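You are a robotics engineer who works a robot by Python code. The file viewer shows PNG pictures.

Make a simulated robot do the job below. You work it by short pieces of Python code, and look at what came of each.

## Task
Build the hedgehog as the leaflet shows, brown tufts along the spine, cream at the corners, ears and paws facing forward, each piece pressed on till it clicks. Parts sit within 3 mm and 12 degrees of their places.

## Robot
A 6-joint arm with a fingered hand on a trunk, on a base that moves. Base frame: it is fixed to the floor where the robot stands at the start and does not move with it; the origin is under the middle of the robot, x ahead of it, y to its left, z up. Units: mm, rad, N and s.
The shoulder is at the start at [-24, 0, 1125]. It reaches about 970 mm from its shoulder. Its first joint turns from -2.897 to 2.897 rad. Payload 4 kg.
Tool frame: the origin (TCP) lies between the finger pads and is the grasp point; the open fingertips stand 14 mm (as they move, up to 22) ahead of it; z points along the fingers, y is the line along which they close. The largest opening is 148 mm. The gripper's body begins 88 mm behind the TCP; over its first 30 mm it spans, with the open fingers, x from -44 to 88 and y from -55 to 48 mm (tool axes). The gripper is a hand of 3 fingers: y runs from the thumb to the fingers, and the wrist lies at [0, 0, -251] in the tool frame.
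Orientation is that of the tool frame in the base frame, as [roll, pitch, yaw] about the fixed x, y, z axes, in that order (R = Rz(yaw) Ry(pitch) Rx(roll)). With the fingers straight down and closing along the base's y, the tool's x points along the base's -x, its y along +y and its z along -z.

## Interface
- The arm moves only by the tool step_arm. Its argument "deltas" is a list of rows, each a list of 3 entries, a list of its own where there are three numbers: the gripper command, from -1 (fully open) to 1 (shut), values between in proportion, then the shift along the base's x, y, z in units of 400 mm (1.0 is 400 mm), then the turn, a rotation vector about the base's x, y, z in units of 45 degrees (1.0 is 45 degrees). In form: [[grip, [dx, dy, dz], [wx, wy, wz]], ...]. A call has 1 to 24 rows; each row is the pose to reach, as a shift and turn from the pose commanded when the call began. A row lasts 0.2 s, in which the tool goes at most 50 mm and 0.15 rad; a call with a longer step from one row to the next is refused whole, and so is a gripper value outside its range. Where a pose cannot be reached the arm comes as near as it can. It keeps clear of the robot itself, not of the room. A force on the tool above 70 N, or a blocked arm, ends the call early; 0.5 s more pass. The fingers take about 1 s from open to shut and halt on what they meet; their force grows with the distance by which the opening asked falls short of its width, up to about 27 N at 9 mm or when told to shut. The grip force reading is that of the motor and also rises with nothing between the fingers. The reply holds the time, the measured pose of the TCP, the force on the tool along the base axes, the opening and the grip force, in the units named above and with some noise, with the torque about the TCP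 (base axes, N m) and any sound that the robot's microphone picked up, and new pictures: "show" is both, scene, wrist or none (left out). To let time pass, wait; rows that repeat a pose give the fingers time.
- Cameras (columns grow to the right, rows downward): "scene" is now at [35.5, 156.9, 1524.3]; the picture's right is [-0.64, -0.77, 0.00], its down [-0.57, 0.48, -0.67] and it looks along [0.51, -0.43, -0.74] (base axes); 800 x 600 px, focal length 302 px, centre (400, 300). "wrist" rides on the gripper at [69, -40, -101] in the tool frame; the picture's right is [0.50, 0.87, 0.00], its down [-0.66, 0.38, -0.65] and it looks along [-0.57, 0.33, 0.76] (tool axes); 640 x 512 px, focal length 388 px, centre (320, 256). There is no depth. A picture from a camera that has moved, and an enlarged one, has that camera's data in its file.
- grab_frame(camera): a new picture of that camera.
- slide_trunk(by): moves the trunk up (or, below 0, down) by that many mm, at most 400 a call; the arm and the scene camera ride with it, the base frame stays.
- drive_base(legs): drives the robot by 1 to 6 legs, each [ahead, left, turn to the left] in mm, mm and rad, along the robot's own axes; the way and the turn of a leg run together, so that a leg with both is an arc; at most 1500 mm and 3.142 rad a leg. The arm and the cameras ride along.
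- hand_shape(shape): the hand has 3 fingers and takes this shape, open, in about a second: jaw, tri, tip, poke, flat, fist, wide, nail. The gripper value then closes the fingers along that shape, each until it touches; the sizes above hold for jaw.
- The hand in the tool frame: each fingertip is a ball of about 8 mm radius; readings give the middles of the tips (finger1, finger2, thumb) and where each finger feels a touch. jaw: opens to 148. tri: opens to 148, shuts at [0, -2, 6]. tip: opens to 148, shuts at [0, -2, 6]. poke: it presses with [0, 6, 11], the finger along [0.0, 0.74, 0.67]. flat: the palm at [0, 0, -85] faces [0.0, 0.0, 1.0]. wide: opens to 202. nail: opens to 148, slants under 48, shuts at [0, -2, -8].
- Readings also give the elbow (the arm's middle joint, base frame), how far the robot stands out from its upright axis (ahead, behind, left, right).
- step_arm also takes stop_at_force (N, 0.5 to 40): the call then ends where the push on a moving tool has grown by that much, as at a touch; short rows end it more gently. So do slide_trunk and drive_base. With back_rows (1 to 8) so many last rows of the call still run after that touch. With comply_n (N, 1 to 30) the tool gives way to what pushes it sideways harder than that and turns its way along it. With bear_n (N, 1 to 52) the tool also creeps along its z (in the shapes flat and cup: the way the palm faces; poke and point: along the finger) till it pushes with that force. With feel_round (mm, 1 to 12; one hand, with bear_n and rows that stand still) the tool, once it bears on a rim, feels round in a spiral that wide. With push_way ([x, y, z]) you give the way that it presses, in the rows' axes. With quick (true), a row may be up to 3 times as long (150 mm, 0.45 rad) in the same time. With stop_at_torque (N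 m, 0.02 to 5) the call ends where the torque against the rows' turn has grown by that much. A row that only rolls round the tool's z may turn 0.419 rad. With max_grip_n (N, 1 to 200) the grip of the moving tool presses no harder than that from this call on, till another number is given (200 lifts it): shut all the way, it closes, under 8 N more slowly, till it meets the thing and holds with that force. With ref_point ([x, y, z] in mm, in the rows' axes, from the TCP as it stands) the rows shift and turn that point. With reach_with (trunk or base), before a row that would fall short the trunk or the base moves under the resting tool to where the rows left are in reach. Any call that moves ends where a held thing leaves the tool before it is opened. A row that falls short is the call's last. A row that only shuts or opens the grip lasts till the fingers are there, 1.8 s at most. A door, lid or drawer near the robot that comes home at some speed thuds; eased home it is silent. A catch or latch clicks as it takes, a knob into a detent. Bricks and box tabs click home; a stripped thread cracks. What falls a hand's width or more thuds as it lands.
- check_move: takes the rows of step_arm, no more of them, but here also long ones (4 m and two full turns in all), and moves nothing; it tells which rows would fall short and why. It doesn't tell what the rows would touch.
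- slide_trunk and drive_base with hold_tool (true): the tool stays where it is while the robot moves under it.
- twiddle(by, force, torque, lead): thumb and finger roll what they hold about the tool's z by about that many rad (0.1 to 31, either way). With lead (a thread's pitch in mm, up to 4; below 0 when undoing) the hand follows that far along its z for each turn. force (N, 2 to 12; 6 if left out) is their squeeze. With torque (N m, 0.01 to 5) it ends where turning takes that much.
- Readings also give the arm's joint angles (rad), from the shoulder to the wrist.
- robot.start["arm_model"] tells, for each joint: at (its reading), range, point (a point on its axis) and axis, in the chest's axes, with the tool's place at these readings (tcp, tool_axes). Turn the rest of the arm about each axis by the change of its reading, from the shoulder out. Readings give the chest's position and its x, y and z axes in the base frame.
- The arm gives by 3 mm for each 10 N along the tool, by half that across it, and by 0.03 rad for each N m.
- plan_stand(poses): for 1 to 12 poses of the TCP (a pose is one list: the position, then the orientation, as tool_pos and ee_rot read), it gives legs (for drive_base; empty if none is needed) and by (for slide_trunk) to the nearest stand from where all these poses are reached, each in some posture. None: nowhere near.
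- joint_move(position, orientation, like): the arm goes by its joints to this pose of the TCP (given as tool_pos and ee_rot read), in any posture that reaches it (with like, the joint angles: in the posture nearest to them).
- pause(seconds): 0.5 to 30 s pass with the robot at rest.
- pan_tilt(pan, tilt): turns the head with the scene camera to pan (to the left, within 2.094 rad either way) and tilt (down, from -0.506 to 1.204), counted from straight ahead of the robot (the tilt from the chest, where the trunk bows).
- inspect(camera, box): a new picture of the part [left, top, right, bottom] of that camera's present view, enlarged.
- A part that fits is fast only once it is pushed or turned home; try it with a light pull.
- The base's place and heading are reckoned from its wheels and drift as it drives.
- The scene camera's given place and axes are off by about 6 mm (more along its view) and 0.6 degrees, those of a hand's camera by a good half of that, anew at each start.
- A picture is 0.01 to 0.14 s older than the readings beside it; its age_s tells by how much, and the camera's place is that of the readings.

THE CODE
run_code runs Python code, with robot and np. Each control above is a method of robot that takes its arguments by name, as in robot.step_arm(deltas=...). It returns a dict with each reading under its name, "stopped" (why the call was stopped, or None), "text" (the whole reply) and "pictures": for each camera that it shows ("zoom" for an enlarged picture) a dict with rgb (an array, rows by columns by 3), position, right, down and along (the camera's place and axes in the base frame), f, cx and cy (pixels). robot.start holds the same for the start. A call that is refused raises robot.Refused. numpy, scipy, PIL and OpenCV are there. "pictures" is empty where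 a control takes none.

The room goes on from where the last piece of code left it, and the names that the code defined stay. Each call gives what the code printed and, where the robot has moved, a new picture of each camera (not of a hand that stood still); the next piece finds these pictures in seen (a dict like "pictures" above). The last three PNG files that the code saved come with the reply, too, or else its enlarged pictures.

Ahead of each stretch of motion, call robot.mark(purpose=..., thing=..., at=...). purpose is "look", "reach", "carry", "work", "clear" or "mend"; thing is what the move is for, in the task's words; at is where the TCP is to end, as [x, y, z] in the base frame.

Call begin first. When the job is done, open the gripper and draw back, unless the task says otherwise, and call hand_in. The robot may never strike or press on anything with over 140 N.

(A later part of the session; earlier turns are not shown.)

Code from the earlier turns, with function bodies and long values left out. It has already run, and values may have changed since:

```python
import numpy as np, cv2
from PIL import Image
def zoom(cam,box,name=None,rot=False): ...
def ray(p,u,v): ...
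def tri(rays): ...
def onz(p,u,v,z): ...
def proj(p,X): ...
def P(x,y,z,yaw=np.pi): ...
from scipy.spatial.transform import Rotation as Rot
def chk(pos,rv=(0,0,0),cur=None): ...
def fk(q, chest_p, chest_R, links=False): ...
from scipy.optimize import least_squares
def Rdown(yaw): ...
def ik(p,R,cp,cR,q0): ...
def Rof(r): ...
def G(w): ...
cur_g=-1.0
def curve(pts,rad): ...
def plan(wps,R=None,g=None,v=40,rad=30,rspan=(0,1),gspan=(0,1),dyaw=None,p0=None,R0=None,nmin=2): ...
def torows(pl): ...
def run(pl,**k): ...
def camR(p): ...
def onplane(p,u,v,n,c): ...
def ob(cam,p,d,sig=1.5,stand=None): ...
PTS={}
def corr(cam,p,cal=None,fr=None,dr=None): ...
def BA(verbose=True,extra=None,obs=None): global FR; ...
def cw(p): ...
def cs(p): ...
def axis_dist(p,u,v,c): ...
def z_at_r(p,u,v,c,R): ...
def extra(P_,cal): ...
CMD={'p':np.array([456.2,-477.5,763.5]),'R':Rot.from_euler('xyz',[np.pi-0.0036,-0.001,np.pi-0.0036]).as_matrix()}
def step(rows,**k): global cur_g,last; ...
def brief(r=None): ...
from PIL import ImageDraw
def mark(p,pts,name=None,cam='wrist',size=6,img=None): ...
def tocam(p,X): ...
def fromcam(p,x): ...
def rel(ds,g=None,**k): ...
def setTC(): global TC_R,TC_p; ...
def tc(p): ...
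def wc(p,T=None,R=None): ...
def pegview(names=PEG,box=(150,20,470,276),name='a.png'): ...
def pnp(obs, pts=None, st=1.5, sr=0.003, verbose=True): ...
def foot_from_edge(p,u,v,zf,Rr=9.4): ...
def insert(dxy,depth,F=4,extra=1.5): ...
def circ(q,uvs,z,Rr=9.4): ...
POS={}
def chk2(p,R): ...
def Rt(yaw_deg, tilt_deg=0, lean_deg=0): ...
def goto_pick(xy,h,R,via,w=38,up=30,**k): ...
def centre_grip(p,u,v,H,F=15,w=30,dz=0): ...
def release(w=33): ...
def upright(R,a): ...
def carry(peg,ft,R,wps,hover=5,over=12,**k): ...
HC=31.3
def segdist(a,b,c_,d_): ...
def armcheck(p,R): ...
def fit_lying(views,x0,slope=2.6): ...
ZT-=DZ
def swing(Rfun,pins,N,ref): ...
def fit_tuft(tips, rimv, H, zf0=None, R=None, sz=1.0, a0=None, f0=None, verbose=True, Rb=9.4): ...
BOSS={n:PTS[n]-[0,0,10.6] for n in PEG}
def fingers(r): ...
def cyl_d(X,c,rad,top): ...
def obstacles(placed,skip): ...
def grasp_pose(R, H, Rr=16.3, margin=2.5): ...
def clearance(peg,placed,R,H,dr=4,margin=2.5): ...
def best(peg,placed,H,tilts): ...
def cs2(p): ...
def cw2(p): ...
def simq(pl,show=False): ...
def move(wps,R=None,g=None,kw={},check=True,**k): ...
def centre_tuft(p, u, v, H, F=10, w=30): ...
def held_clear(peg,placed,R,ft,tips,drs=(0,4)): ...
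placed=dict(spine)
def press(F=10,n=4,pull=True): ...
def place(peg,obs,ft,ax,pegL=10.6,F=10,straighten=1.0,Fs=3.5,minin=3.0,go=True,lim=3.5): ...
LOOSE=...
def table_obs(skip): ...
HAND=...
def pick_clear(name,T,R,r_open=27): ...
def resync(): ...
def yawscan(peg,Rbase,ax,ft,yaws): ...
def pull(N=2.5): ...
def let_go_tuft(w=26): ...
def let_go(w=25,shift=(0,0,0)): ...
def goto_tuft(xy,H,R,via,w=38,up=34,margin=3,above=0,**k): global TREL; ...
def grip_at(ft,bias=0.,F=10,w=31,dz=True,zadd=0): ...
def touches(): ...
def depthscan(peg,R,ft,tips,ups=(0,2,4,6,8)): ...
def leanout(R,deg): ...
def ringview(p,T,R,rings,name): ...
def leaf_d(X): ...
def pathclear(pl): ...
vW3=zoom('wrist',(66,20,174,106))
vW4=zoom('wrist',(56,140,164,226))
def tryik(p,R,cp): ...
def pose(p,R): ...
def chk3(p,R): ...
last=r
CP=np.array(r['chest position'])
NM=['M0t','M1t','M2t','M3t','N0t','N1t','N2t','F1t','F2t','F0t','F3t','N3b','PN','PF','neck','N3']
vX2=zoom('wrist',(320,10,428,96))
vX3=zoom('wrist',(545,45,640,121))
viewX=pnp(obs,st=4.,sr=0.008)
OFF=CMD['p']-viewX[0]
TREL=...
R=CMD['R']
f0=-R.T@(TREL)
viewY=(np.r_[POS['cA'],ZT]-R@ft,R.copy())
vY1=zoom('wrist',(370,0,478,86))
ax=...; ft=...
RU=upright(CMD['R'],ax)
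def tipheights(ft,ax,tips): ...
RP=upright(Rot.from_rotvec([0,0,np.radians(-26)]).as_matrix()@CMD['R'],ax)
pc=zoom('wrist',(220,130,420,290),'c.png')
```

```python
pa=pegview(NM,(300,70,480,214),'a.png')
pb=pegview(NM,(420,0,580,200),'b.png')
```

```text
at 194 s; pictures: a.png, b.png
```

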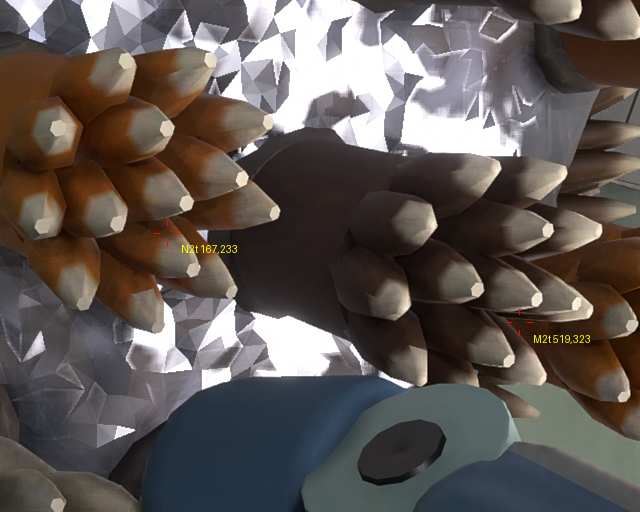

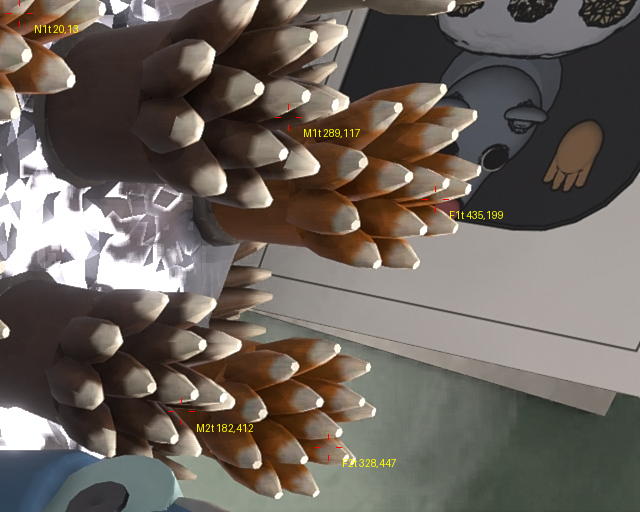

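```python
obs=[(pa,{'N2t':(186,203),'M2t':(536,299)}),(pb,{'M1t':(305,96),'F1t':(446,184),'F2t':(338,432)}),(pc,{'PF':(424,487)})]
place('N3',obs,ft,ax,go=False)
T,R=pnp(obs,st=2.,sr=0.005,verbose=False)
pe=zoom('wrist',(235,150,345,238))
ringview(pe,T,R,[(BOSS['N3'],9.0,(255,0,0)),(BOSS['N3']-[0,0,2.5],11.,(0,255,0)),(T+R@ft,9.4,(255,255,0))],'a.png')
```

```text
pnp dT [-0.98 -2.58  0.42] dR [-9.94 -6.58  4.19] res px [ 0.    0.56 -0.38 -1.44 -0.23  1.28  1.31 -0.98 -1.14 -0.17  0.75  1.64]
to peg [ 0.82  2.84 -5.4 ] OFF now [-0.03  1.23  1.98]
at 194 s; pictures: a.png
```

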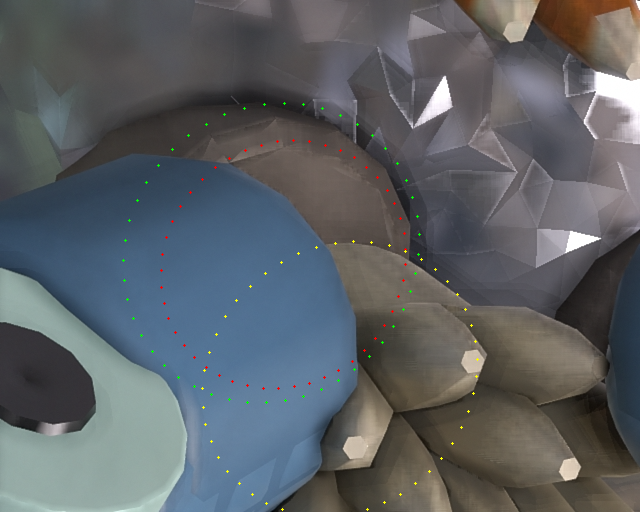

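```python
h=place('N3',obs,ft,ax,straighten=0.3,F=8);print(h)
pc=zoom('wrist',(220,130,420,290),'a.png')
```

```text
pnp dT [-0.98 -2.58  0.42] dR [-9.94 -6.58  4.19] res px [ 0.    0.56 -0.38 -1.44 -0.23  1.28  1.31 -0.98 -1.14 -0.17  0.75  1.64]
to peg [ 0.82  2.84 -5.4 ] OFF now [-0.03  1.23  1.98]
clock=196.0 | tool_pos=[551.6, -371.2, 846.9] | ee_rot=[2.895, -0.399, 1.379] | wrist_force=[0.4, -1.2, 1.7] | moment=[-0.03, -0.02, 0.01] | gripper_width=18.4 | finger_force=3.6 | fingertips=[[15.2, 8.2, 5.6], [-14.8, 8.2, 5.3], [0.1, -16.8, 6.0]] | joint angles=[-0.072, 0.23, 0.0, 2.204, 1.079, 0.332, -0.686]
   stopped: None {'touch': [[8.9, 5.8, 5.2], [-10.5, 4.5, 8.2], [-1.2, -11.1, 6.0]], 'heard': 'snap'}
went 14.0 of 16.0
pull [-0.27, -2.01, -1.16] [-0.5, -2.0, -0.9] [551.8, -370.9, 847.4] None 18.3 None
snap
at 197 s; pictures: scene, wrist, a.png
```

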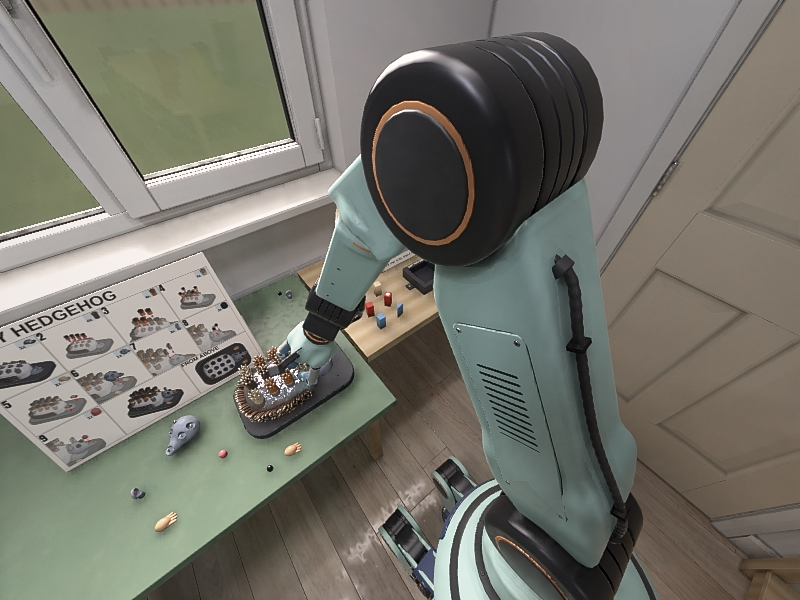

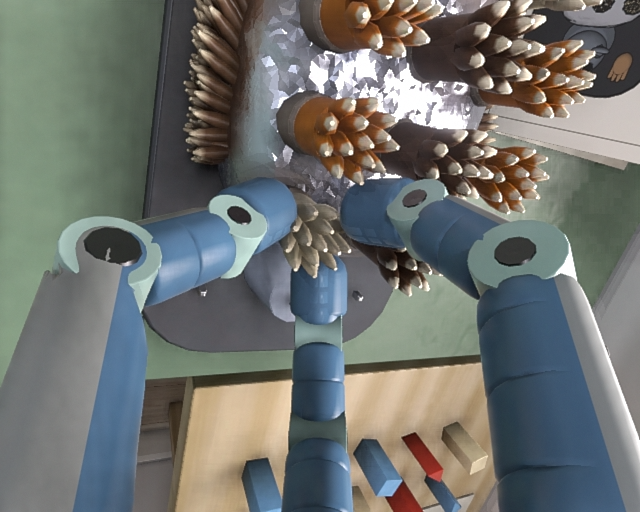

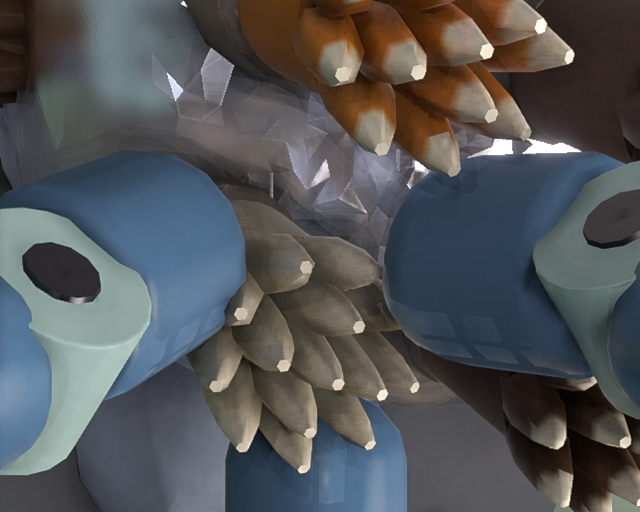

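```python
placed['N3']=HC;LOOSE.pop('cA');PTS['N3t']=BOSS['N3']+[0,0,HC]
let_go(26,(-1.3,-1.5,1.5))
Image.fromarray(vY1['rgb']).save('a.png')
sC=zoom('scene',(180,335,270,402),'b.png')
sD=zoom('scene',(245,405,345,480),'c.png')
```

```text
clock=198.4 | tool_pos=[550.6, -372.7, 849.2] | ee_rot=[2.896, -0.399, 1.379] | wrist_force=[-0.2, -0.6, 0.7] | moment=[-0.03, 0.01, 0.01] | gripper_width=25.3 | finger_force=0.1 | fingertips=[[17.6, 10.2, 5.9], [-17.2, 10.0, 6.2], [0.3, -21.5, 5.9]] | joint angles=[-0.068, 0.222, 0.0, 2.208, 1.065, 0.337, -0.674]
at 198 s; pictures: scene, wrist, a.png, b.png, c.png
```

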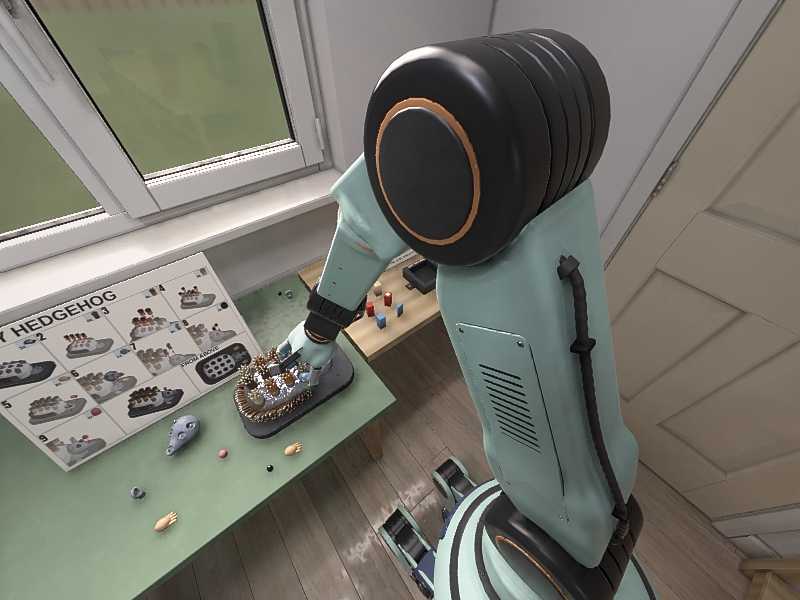

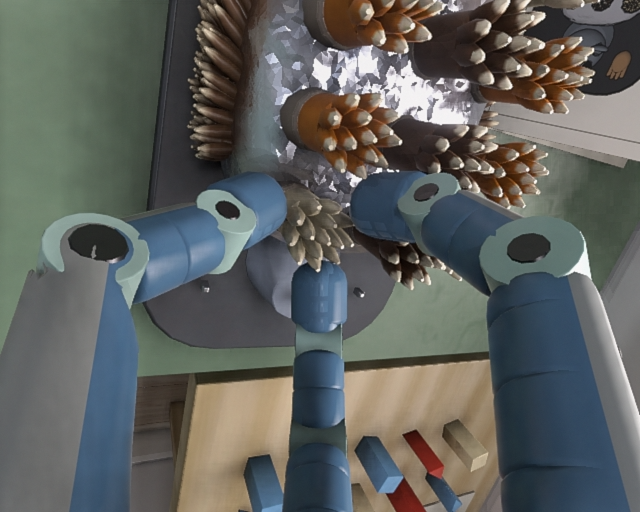

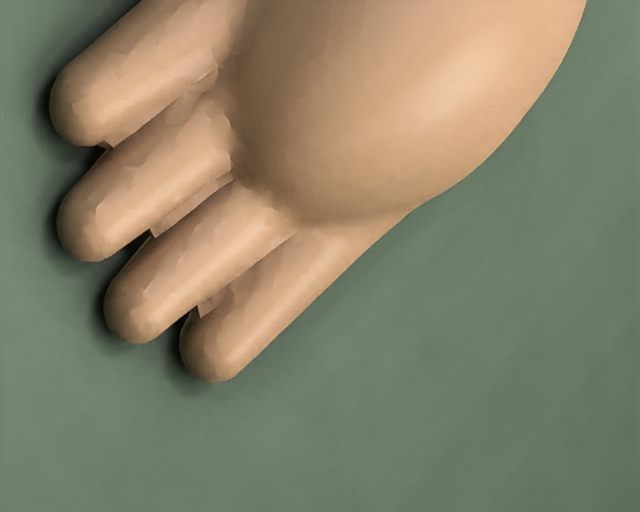

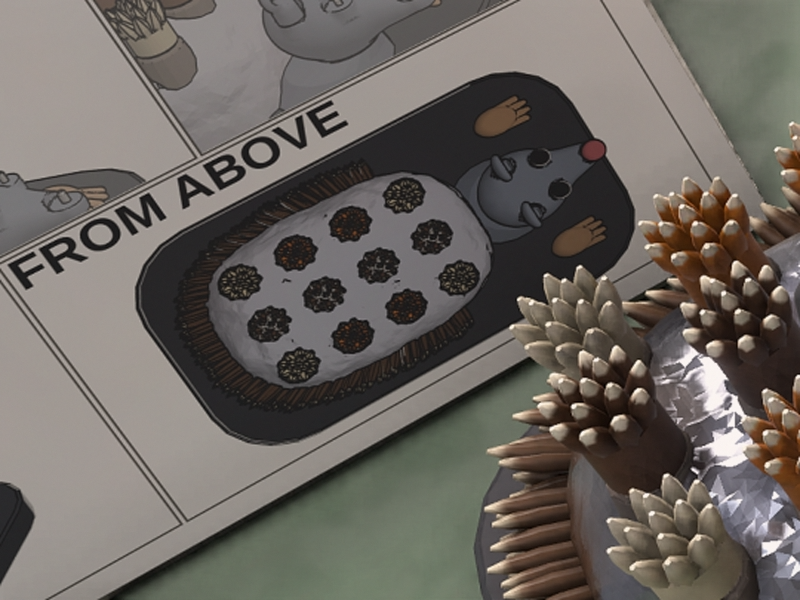

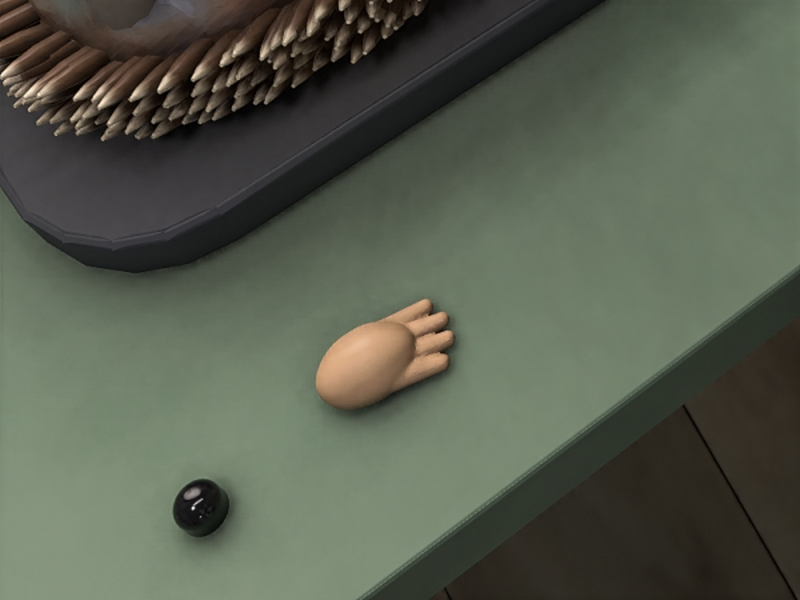

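```python
def pawmask(p):
    a=p['rgb'].astype(int);m=((a[...,0]-a[...,1])>8).astype(np.uint8)
    m=cv2.morphologyEx(m,cv2.MORPH_OPEN,np.ones((5,5),np.uint8));m=cv2.morphologyEx(m,cv2.MORPH_CLOSE,np.ones((5,5),np.uint8))
    cs_,_=cv2.findContours(m,cv2.RETR_EXTERNAL,cv2.CHAIN_APPROX_NONE);return max(cs_,key=cv2.contourArea)[:,0,:].astype(float)
c1=pawmask(vX2);c1=c1[c1[:,0]>338][::12]
c2=pawmask(vY1);c2=c2[(c2[:,0]>435)&(c2[:,1]>4)][::14]
q1=wc(vX2,*viewX);q2=wc(vY1,*viewY)
toes1=[(222,167),(191,213),(183,269),(199,321)];toes2=[(90,105),(96,222),(140,305),(215,345)]
for u1,u2 in zip(toes1,toes2):
    print(tri([(q1,)+u1,(q2,)+u2]) if False else (onz(q1,*u1,ZT+2.5),onz(q2,*u2,ZT+2.5)))
# leaflet homography
fw=np.array([np.cos(np.radians(267.2)),np.sin(np.radians(267.2))]);lf=np.array([-fw[1],fw[0]]);O=np.mean([BOSS[k][:2] for k in BOSS],axis=0)
loc=lambda p:np.array([(p[:2]-O)@fw,(p[:2]-O)@lf])
print({k:loc(PTS[k]).round(1) for k in ['N0','N3','F0','F3','PN','PF','neck']})
src={'F0':(240,282),'F1':(295,252),'F2':(350,223),'F3':(405,194),'M0':(270,324),'M1':(324,294),'M2':(378,265),'M3':(432,237),'N0':(299,364),'N1':(353,335),'N2':(406,306),'N3':(459,277)}
Hm,_=cv2.findHomography(np.array(list(src.values()),float),np.array([loc(BOSS[k]) for k in src]))
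S=4;A=np.array([[S,0,-20*S],[0,-S,75*S],[0,0,1]])@Hm
w_=cv2.warpPerspective(sC['rgb'],A,(720,600),flags=cv2.INTER_CUBIC);im=Image.fromarray(np.clip(w_*1.6,0,255).astype(np.uint8));d=ImageDraw.Draw(im)
for k in ['N3','F3','M3','PN','PF','neck']:
    x,y=loc(PTS[k]);u,v=(x-20)*S,(75-y)*S;d.ellipse([u-2,v-2,u+2,v+2],fill=(0,255,0))
im.save('a.png')
```

```text
(array([ 445.33, -284.14,  738.05]), array([ 444.62, -284.61,  738.05]))
(array([ 449.71, -287.92,  738.05]), array([ 448.81, -288.42,  738.05]))
(array([ 455.27, -288.89,  738.05]), array([ 453.95, -289.53,  738.05]))
(array([ 460.68, -286.85,  738.05]), array([ 459.42, -287.71,  738.05]))
{'N0': array([-51., -34.]), 'N3': array([ 51. , -34.2]), 'F0': array([-51. ,  34.5]), 'F3': array([51. , 33.9]), 'PN': array([116.2, -50.1]), 'PF': array([116.1,  50. ]), 'neck': array([111.3,   0.2])}
at 198 s; pictures: a.png
```

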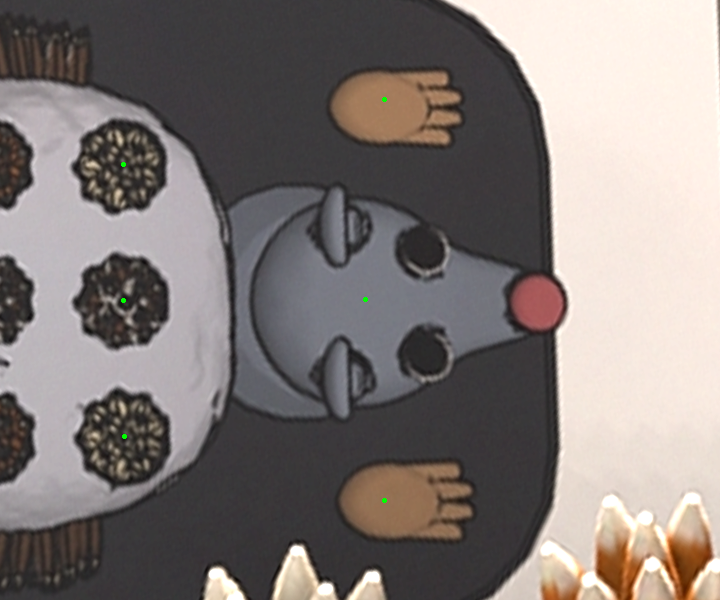

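```python
def ell_res(q,uv,c,Rm,abc):
    # signed distance (mm, approx) of rays to the ellipsoid's outline
    out=[]
    for u,v in uv:
        o,d=ray(q,u,v);o_=(Rm.T@(o-c))/abc;d_=(Rm.T@d)/abc;d_/=np.linalg.norm(d_)
        x=o_-(o_@d_)*d_;n=np.linalg.norm(x);out.append((n-1)/np.linalg.norm(x/n/abc))
    return np.array(out)
Rz_=lambda a:Rot.from_rotvec([0,0,a]).as_matrix()
c3=pawmask(vX3);c3=c3[(c3[:,0]>445)|((c3[:,0]>410)&(c3[:,1]>300))][::12];q3=wc(vX3,*viewX)
toes3=[(340,221),(310,263),(296,306),(302,345)]
def f(x):
    abc=x[:3];zc=ZT+x[3];out=[]
    out+=list(ell_res(q1,c1,np.r_[x[4:6],zc],Rz_(x[6]),abc))
    out+=list(ell_res(q2,c2,np.r_[x[4:6]+x[7:9],zc],Rz_(x[6]),abc))
    out+=list(ell_res(q3,c3,np.r_[x[9:11],zc],Rz_(x[11]),abc))
    for q_,tt,c_,a_ in ((q1,toes1,x[4:6],x[6]),(q2,toes2,x[4:6]+x[7:9],x[6]),(q3,toes3,x[9:11],x[11])):
        for uv,(f_,l_) in zip(tt,[(x[12],-x[13]),(x[14],-x[15]),(x[14],x[15]),(x[12],x[13])]):
            X=np.r_[c_,ZT+x[16]]+Rz_(a_)@[f_,l_,0];out+=list((proj(q_,X)-uv)*np.linalg.norm(X-q_['position'])/q_['f'])
    out+=[(x[0]-12.7)*.5,(x[16]-2.5)*.3,x[7]*.1,x[8]*.1]
    return np.array(out)
s=least_squares(f,[12.7,9.5,6,5,455,-268,np.radians(262),0,0,489,-32,np.radians(262),17,8,20,2.7,2.5]);x=s.x
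print(x.round(2),np.degrees(x[[6,11]]),np.sqrt((s.fun**2).mean()))
PAW=x.copy()
im=Image.fromarray(vX2['rgb']);d=ImageDraw.Draw(im)
for u,v in c1:d.ellipse([u-1,v-1,u+1,v+1],fill=(255,0,0))
im.save('a.png')
for n in ['vR1','vR2','vR3','vS1','vS2','vS3','vT1','vD1','vD2','vC1','vC2','vU1']:
    print(n,globals()[n]['rgb'].shape)
```

```text
[  12.71    9.57    9.49    4.55  456.38 -268.75    4.52   -0.97   -0.6   491.34  -34.35    4.73   16.95    7.7    19.93    2.72    2.19] [258.73 271.22] 0.10286545767070589
vR1 (512, 640, 3)
vR2 (512, 640, 3)
vR3 (512, 640, 3)
vS1 (512, 640, 3)
vS2 (512, 640, 3)
vS3 (512, 640, 3)
vT1 (512, 640, 3)
vD1 (512, 640, 3)
vD2 (512, 640, 3)
vC1 (512, 640, 3)
vC2 (512, 640, 3)
vU1 (512, 640, 3)
at 198 s; pictures: a.png
```

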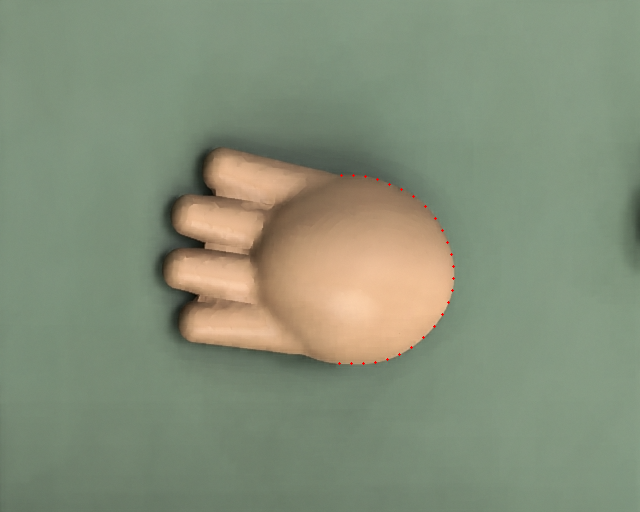

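```python
print(HAND.round(0))
FW=267.2
def hd(a): return np.array([np.cos(np.radians(a)),np.sin(np.radians(a)),0])
POS['paw1']=np.array([455.9,-269.0]);POS['paw2']=np.array([491.0,-34.0])
RF=Rt(108.7);T_=np.r_[POS['paw1'],ZT+15]-5*hd(258.7)
print(pick_clear('paw1',T_,RF,26),tryik(T_,RF,CP))
for peg,yw in (('PN',117.2),('PF',-2.8),('PN',237.2)):
    R_=Rt(yw);T_=PTS[peg]-5*hd(FW)+[0,0,8.4]
    for rr in (15,20):
        X=np.vstack([fingers(rr).reshape(-1,3),HAND])@R_.T+T_
        print(peg,yw,rr,sorted((round(float(cyl_d(X,c_,rad,top).min())-9,1),n) for n,c_,rad,top in obstacles(placed,'')) [:3])
    print(tryik(T_,R_,CP))
```

```text
[[  40.    0.  -97.]
 [  38.   14.  -97.]
 [  31.   26.  -97.]
 [  20.   35.  -97.]
 [   7.   39.  -97.]
 [  -7.   39.  -97.]
 [ -20.   35.  -97.]
 [ -31.   26.  -97.]
 [ -38.   14.  -97.]
 [ -40.    0.  -97.]
 [ -38.  -14.  -97.]
 [ -31.  -26.  -97.]
 [ -20.  -35.  -97.]
 [  -7.  -39.  -97.]
 [   7.  -39.  -97.]
 [  20.  -35.  -97.]
 [  31.  -26.  -97.]
 [  38.  -14.  -97.]
 [  40.    0. -125.]
 [  38.   14. -125.]
 [  31.   26. -125.]
 [  20.   35. -125.]
 [   7.   39. -125.]
 [  -7.   39. -125.]
 [ -20.   35. -125.]
 [ -31.   26. -125.]
 [ -38.   14. -125.]
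 [ -40.    0. -125.]
 [ -38.  -14. -125.]
 [ -31.  -26. -125.]
 [ -20.  -35. -125.]
 [  -7.  -39. -125.]
 [   7.  -39. -125.]
 [  20.  -35. -125.]
 [  31.  -26. -125.]
 [  38.  -14. -125.]
 [  70.  -40. -105.]
 [  82.  -47. -110.]
 [  70.  -55. -110.]
 [  82.  -32. -110.]]
([(2.1, 'eye1'), (10.3, 'body'), (19.9, 'body')], np.float64(0.3)) (array([-0.52,  0.48,  0.  ,  2.07, -0.23,  0.43,  0.4 ]), np.float64(8.641167407086442e-12))
PN 117.2 15 [(0.2, 'N3'), (4.9, 'N3'), (22.3, 'M3')]
PN 117.2 20 [(-1.6, 'N3'), (3.1, 'N3'), (22.3, 'M3')]
(array([-0.11,  0.44,  0.  ,  2.01, -0.04,  0.51, -0.32]), np.float64(1.7087864600989139e-13))
PF -2.8 15 [(0.3, 'F3'), (5.0, 'F3'), (22.5, 'M3')]
PF -2.8 20 [(-1.5, 'F3'), (3.2, 'F3'), (22.5, 'M3')]
(array([-0.08,  0.61,  0.  ,  1.62, -0.02,  0.72,  1.72]), np.float64(1.9782185226860906e-13))
PN 237.2 15 [(0.2, 'N3'), (4.9, 'N3'), (22.3, 'M3')]
PN 237.2 20 [(-1.6, 'N3'), (3.1, 'N3'), (22.3, 'M3')]
(array([-0.11,  0.44,  0.  ,  2.01, -0.04,  0.51, -2.42]), np.float64(3.0862379535733524e-13))
at 198 s; pictures: none, as the robot has not moved
```

```python
THING='paw';YC=2.0
OFF=np.array([-0.5,0.3,1.5])
RF=Rt(108.7);T_=np.r_[POS['paw1'],ZT+15]-YC*hd(258.7)+OFF
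robot.mark(purpose='reach',thing=THING,at=[float(x) for x in T_])
p0=CMD['p'].copy()
r=move([p0+[-2,-2,42],np.array([470,-295,860.]),T_+[0,0,50],T_+[0,0,16]],RF,G(33),rad=22,rspan=(0.15,0.8),gspan=(0.2,0.6));brief()
pc=zoom('wrist',(240,120,400,248),'a.png')
```

```text
rows 11 max err 0.0 min|q6| 0.35 q4 max 2.21 q7 -0.62 0.38 max step 0.27 end [-0.52  0.44  0.    2.08 -0.21  0.46  0.38]
clock=200.9 | tool_pos=[455.9, -267.0, 767.9] | ee_rot=[-3.14, 0.002, 1.898] | wrist_force=[-0.1, -0.2, -0.2] | moment=[-0.02, 0.0, -0.01] | gripper_width=33.0 | finger_force=0.0 | fingertips=[[21.1, 12.2, 6.0], [-21.6, 12.2, 6.1], [-0.1, -24.0, 7.0]] | joint angles=[-0.522, 0.442, 0.0, 2.079, -0.211, 0.468, 0.38]
at 201 s; pictures: scene, wrist, a.png
```

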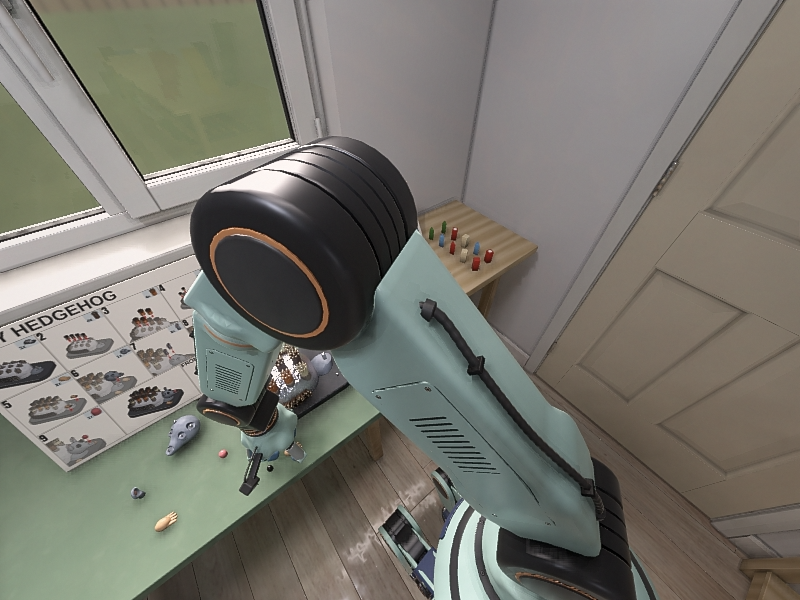

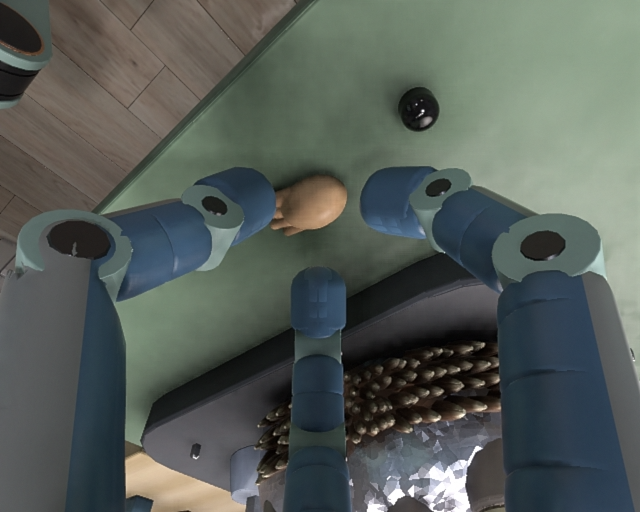

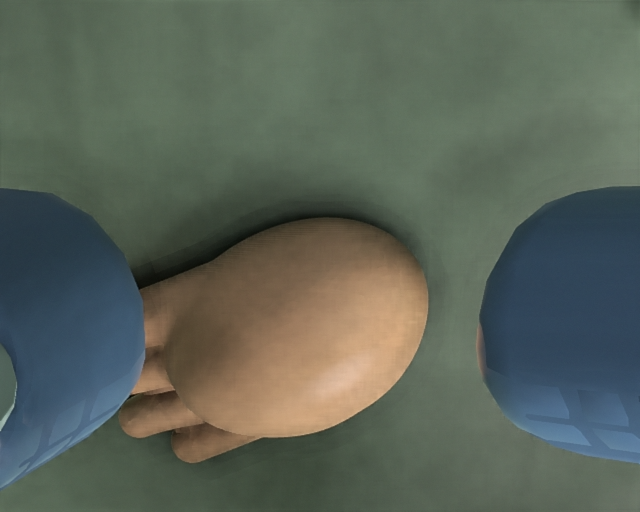

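```python
ABC=PAW[:3].copy();ZC=PAW[3]
TOES=np.array([[PAW[12],-PAW[13],PAW[16]],[PAW[14],-PAW[15],PAW[16]],[PAW[14],PAW[15],PAW[16]],[PAW[12],PAW[13],PAW[16]]])
def fit_paw(p,sil,toes,f0,Rp0,sz=1.5,stilt=0.005,extra=None):
    # pose of the paw's socket mouth in the tool frame
    q=tc(p);mm=np.linalg.norm(f0-q['position'])/q['f']
    def f(x):
        Rp=Rp0@Rot.from_rotvec(x[3:]).as_matrix();o=x[:3]
        out=list(ell_res(q,sil,o+Rp@[0,0,ZC],Rp,ABC)/0.15*np.sqrt(min(1,8/len(sil))))
        for i,uv in toes.items(): out+=list((proj(q,o+Rp@TOES[i])-uv)*mm/0.15)
        return np.r_[out,(o-f0)@Rp0[:,2]/sz,x[3:5]/stilt]
    s=least_squares(f,np.r_[f0,0,0,0],x_scale=[1,1,1,.05,.05,.05]);x=s.x;Rp=Rp0@Rot.from_rotvec(x[3:]).as_matrix()
    print('foot',x[:3],'exp',f0,'rot deg',np.degrees(x[3:]),'rms',np.sqrt((s.fun**2).mean()).round(2))
    return x[:3],Rp
def silpts(p,cond,st=12):
    c=pawmask(p);return c[cond(c[:,0],c[:,1])][::st]
R=CMD['R'];f0=R.T@(np.r_[POS['paw1'],ZT]-(CMD['p']-OFF));Rp0=R.T@Rz_(np.radians(258.7))
ft,Rp=fit_paw(pc,silpts(pc,lambda u,v:u>275),{2:(135,419),3:(189,445)},f0,Rp0)
print('world offset',R@ft)
viewZ=(np.r_[POS['paw1'],ZT]-R@ft,R.copy());vZ1=zoom('wrist',(365,66,473,152),'b.png')
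```

```text
foot [-0.8  -1.68 31.76] exp [-1.73 -1.   31.  ] rot deg [ 0.05 -0.12 -1.53] rms 0.55
world offset [ -1.34  -1.3  -31.76]
at 201 s; pictures: b.png
```

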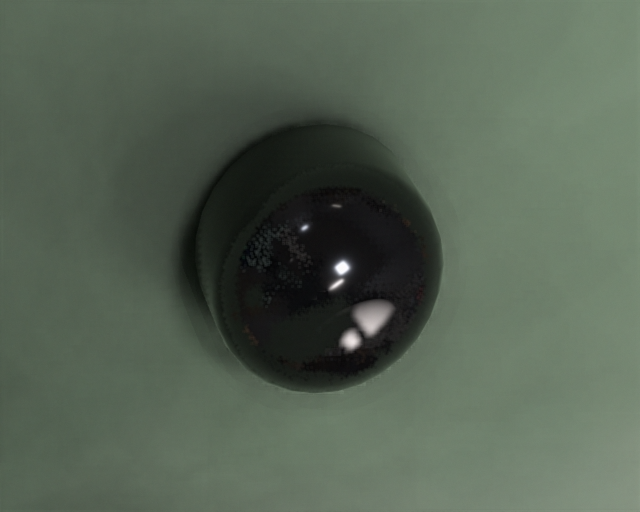

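```python
def lower_to_table(dxy,dyaw,depth,F=2.0,g=None):
    g=cur_g if g is None else g
    tgt=CMD['p'][:2]+dxy;Rk=Rz_(np.radians(dyaw))@CMD['R']
    zs=list(np.arange(4.5,depth-3,4.5))+[depth-2,depth-0.5,depth+1,depth+2.5]
    rows=[[g,[float(dxy[0]*min(1,(i+1)/2)/400),float(dxy[1]*min(1,(i+1)/2)/400),float(-z/400)],[0,0,float(dyaw/45*min(1,(i+1)/2))]] for i,z in enumerate(zs)]
    z0=last['tool_pos'][2];r=step(rows,stop_at_force=F);CMD['p'][:2]=tgt;CMD['R']=Rk;brief();print('went',z0-r['tool_pos'][2],'of',depth)
    return r
d=(R@ft-YC*hd(257.5))[:2]
r=lower_to_table(d,-1.2,16.5)
pc=zoom('wrist',(240,150,400,278),'a.png')
```

```text
clock=202.8 | tool_pos=[456.2, -266.2, 749.9] | ee_rot=[-3.14, 0.002, 1.878] | wrist_force=[-0.3, 0.3, 0.1] | moment=[0.02, 0.01, -0.03] | gripper_width=33.7 | finger_force=0.1 | fingertips=[[21.3, 11.9, 5.3], [-21.6, 12.2, 6.1], [-0.1, -24.0, 7.0]] | joint angles=[-0.522, 0.482, 0.0, 2.077, -0.23, 0.429, 0.422]
   stopped: stopped in row 6: the force on the tool changed by as much as was asked; the commanded pose now lies on the row's line, as far along as the tool got {'touch': [None, [-17.9, 13.0, 14.8], None], 'stopped in row 6': "the force on the tool changed by as much as was asked; the commanded pose now lies on the row's line, as far along as the tool got"}
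went 18.0 of 16.5
at 203 s; pictures: scene, wrist, a.png
```

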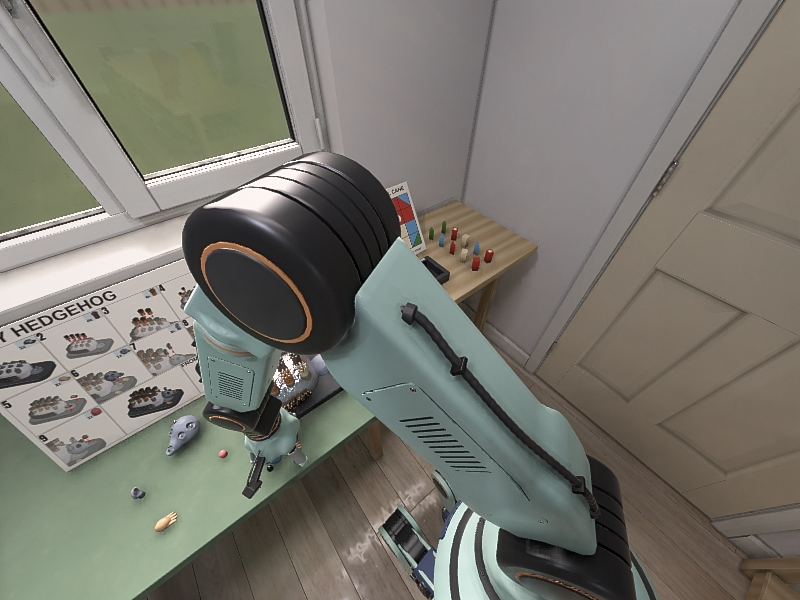

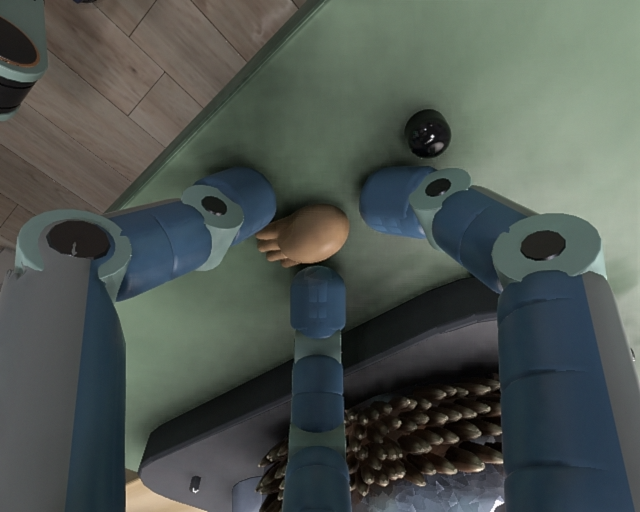

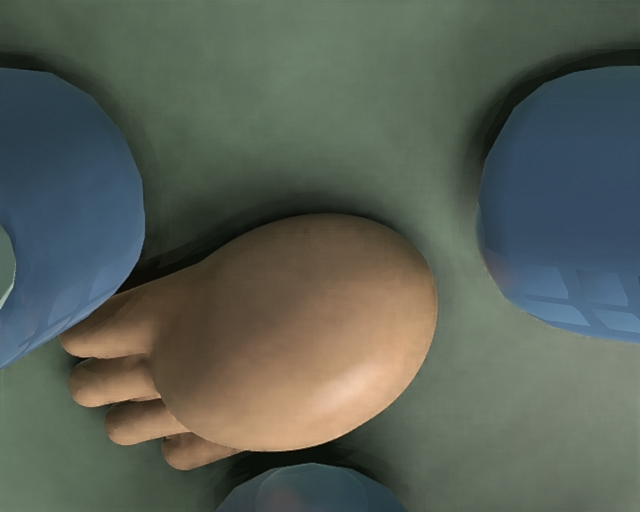

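```python
R=CMD['R']
ft,Rp=fit_paw(pc,silpts(pc,lambda u,v:u>262),{0:(78,338),1:(86,386),2:(122,424),3:(179,451)},np.array([-1.7,-1,14.8]),R.T@Rz_(np.radians(257.5)),sz=0.4)
d=R@ft-YC*hd(257.5);d[2]=0.3;print(d)
dd=list(map(float,d/400))
r=step([[G(28),dd,[0,0,0]],[G(24),dd,[0,0,0]],[1.0,dd,[0,0,0]]],max_grip_n=8);brief()
pc=zoom('wrist',(240,150,400,278),'a.png')
```

```text
foot [-2.54 -0.79 14.73] exp [-1.7 -1.  14.8] rot deg [-0.11 -0.06 -1.09] rms 0.99
[ 0.44 -0.71  0.3 ]
clock=205.1 | tool_pos=[455.7, -265.8, 750.0] | ee_rot=[-3.14, 0.002, 1.878] | wrist_force=[-0.1, -0.3, 0.3] | moment=[0.0, 0.01, 0.03] | gripper_width=21.7 | finger_force=7.7 | fingertips=[[12.1, 7.0, 3.2], [-12.2, 6.8, 3.7], [-0.5, -17.2, 4.8]] | joint angles=[-0.518, 0.483, 0.0, 2.075, -0.229, 0.429, 0.417]
   stopped: None {'mean force': [-0.16, -0.09, 0.18], 'touch': [[6.6, 4.6, 3.8], [-8.0, 3.1, 4.5], [-1.3, -11.9, 4.9]]}
at 205 s; pictures: scene, wrist, a.png
```

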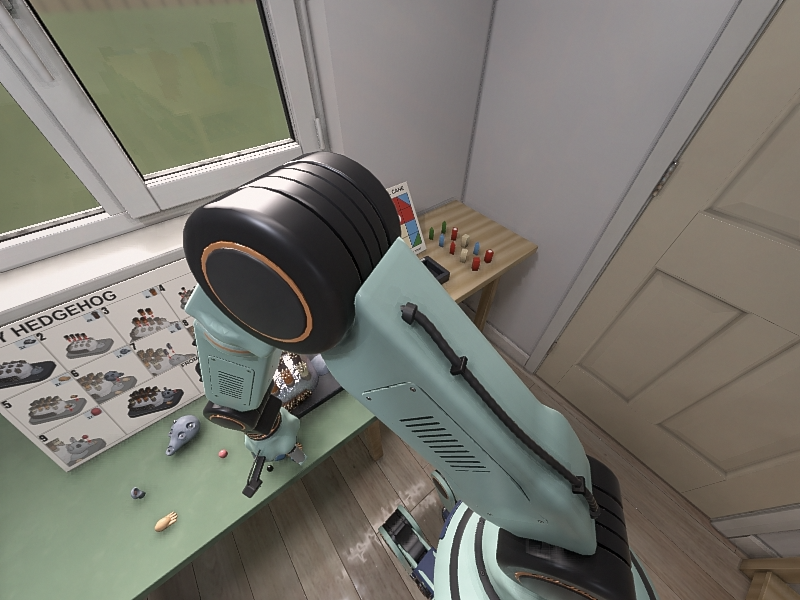

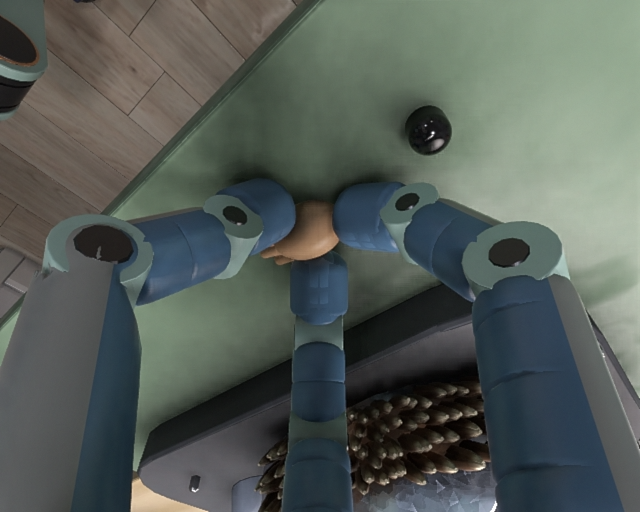

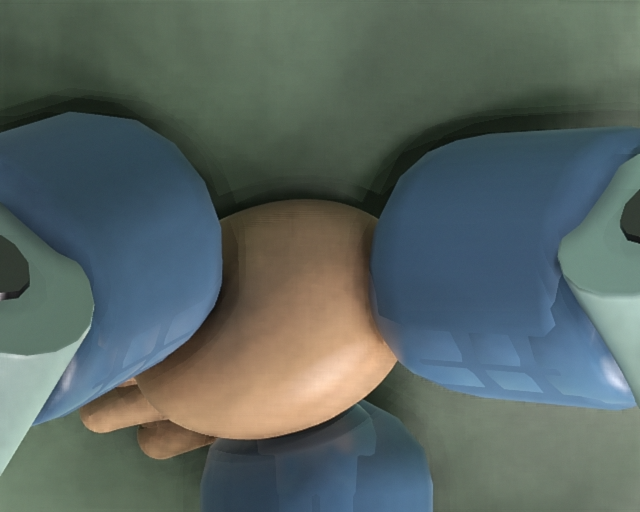

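```python
r=rel([[0,0,3],[0,0,8]],max_grip_n=5);brief()
pc=zoom('wrist',(240,150,400,278),'a.png')
```

```text
clock=206.0 | tool_pos=[456.1, -265.6, 756.6] | ee_rot=[-3.14, 0.002, 1.878] | wrist_force=[-0.3, -0.5, -0.3] | moment=[-0.01, -0.01, 0.01] | gripper_width=21.3 | finger_force=5.4 | fingertips=[[12.1, 7.0, 3.2], [-12.5, 6.3, 4.6], [0.4, -18.4, 5.0]] | joint angles=[-0.52, 0.464, 0.0, 2.077, -0.222, 0.447, 0.41]
   stopped: None {'touch': [[6.9, 3.5, 6.3], [-8.8, 2.6, 5.6], [-1.2, -11.8, 4.7]]}
at 206 s; pictures: scene, wrist, a.png
```

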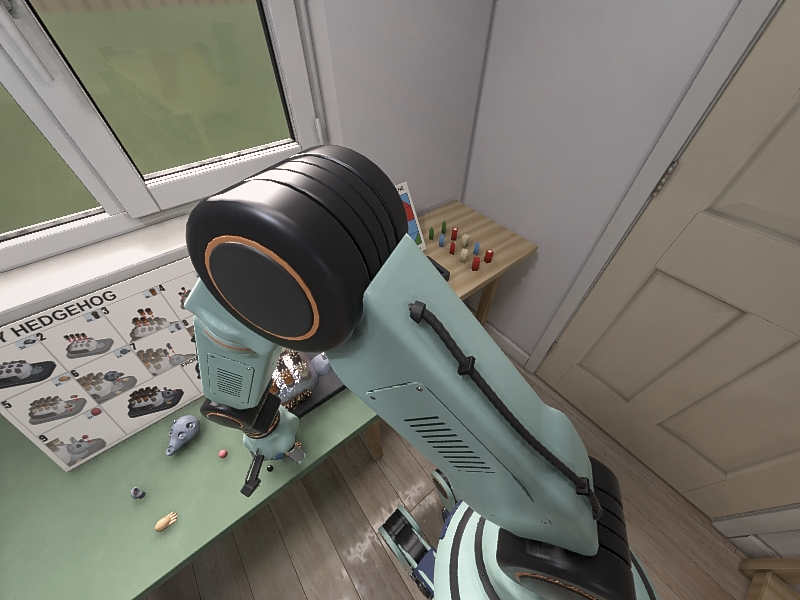

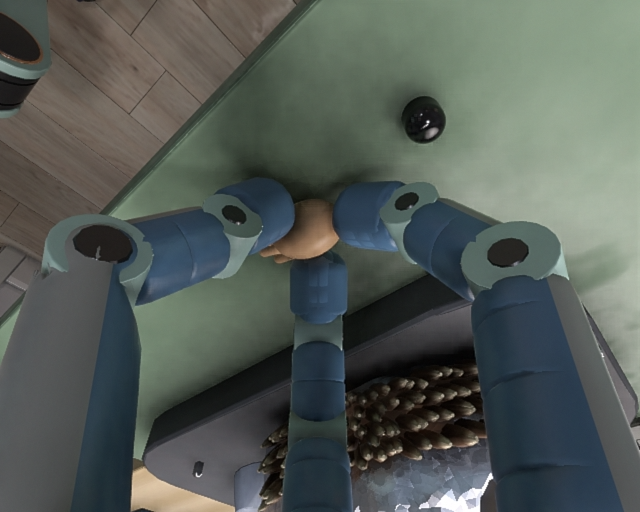

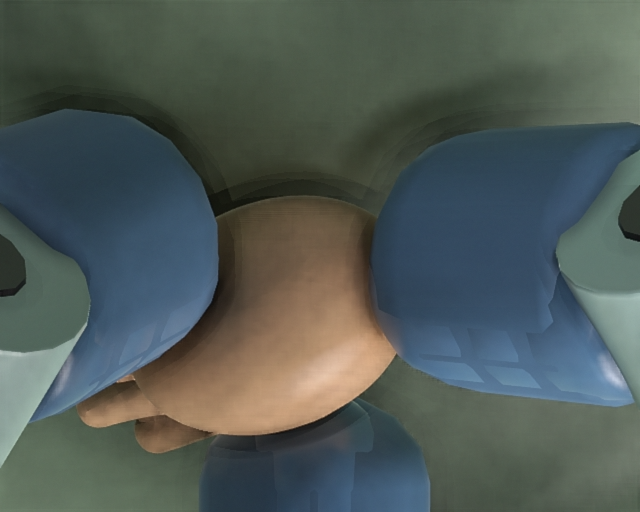

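```python
sil=silpts(pc,lambda u,v:((u>232)&(u<368)&(v<215))|((u>225)&(u<385)&(v>365)),10)
ft,Rp=fit_paw(pc,sil,{2:(96,409),3:(152,434)},np.array([-1.,-2,15.0]),Rp,sz=0.7,stilt=0.03)
Rw=CMD['R']@Rp;print('heading',np.degrees(np.arctan2(Rw[1,0],Rw[0,0]))%360,'up',Rw[:,2])
RP=Rz_(np.radians(FW))@Rp.T
print(np.degrees(Rot.from_matrix(RP@CMD['R'].T).as_rotvec()))
T_=PTS['PN']-[0,0,6.6]-RP@ft
rr=np.linalg.norm(np.array(last['fingertips'])[:,:2],axis=1)
X=np.vstack([fingers(rr[i])[i] for i in range(3)]+[HAND])@RP.T+T_
print(sorted((round(float(cyl_d(X,c_,rad,top).min())-9,1),n) for n,c_,rad,top in obstacles(placed,''))[:3])
Image.fromarray(vW3['rgb']).save('a.png');Image.fromarray(vW4['rgb']).save('b.png')
```

```text
foot [-2.38 -3.23 15.53] exp [-1. -2. 15.] rot deg [ 0.63 -0.73 -1.  ] rms 0.35
heading 255.40449096515044 up [-0.01  0.02  1.  ]
[ 0.86  0.41 11.79]
[(1.8, 'N3'), (6.5, 'N3'), (23.2, 'M3')]
at 206 s; pictures: a.png, b.png
```

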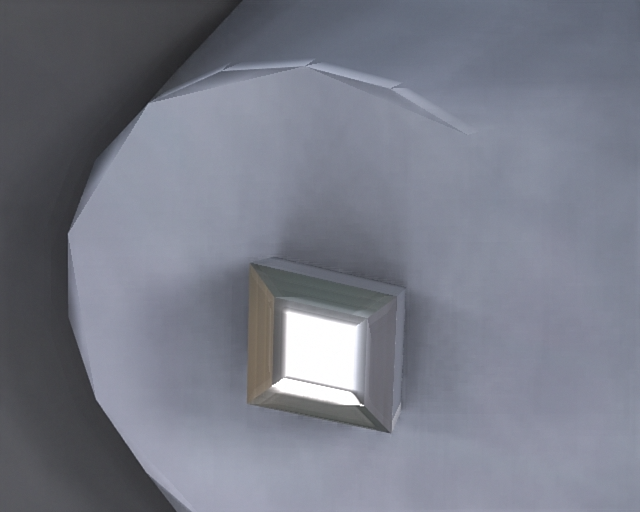

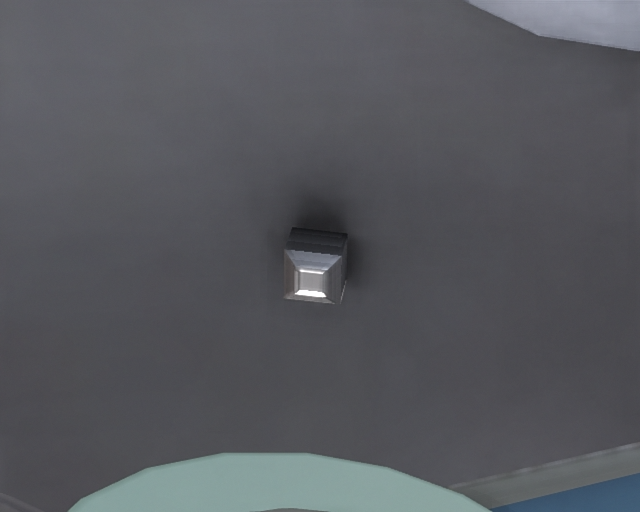

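```python
OFF=np.array([-0.5,0.8,0.])
p0=CMD['p'].copy()
r=carry('PN',ft,RP,[p0+[0,-3,45],np.array([466,-390,805.])],hover=17,over=6,rad=35,rspan=(0.1,0.8),v=45) if False else None
P_=PTS['PN']+OFF-RP@ft+[0,0,17]
robot.mark(purpose='carry',thing='paw',at=[float(x) for x in P_-[0,0,23.6]])
r=move([p0+[0,-3,45],np.array([468,-400,808.]),np.array([505,-448,806.]),P_],RP,rad=35,rspan=(0.1,0.8),v=42);brief()
pc=zoom('wrist',(240,130,400,258),'c.png')
NM=['M0t','M1t','M2t','M3t','N0t','N1t','N2t','N3t','F1t','F2t','F0t','F3t','PN','PF','neck']
pn=pegview(NM,(0,0,640,512),'a.png')
```

```text
rows 9 max err 0.0 min|q6| 0.46 q4 max 2.19 q7 -0.42 0.4 max step 0.18 end [-0.1   0.39  0.    1.99 -0.01  0.58 -0.4 ]
clock=208.2 | tool_pos=[534.3, -429.7, 797.9] | ee_rot=[-3.14, -0.019, 2.08] | wrist_force=[0.0, 0.8, -0.3] | moment=[0.04, 0.01, 0.03] | gripper_width=20.3 | finger_force=5.3 | fingertips=[[12.7, 6.3, 3.8], [-12.0, 8.0, 5.3], [0.4, -18.4, 5.0]] | joint angles=[-0.099, 0.387, 0.0, 1.99, -0.007, 0.586, -0.4]
   stopped: None {'touch': [[8.6, 3.3, 6.2], [-8.7, 2.9, 6.2], [-0.8, -12.5, 6.0]]}
at 208 s; pictures: scene, wrist, c.png, a.png
```

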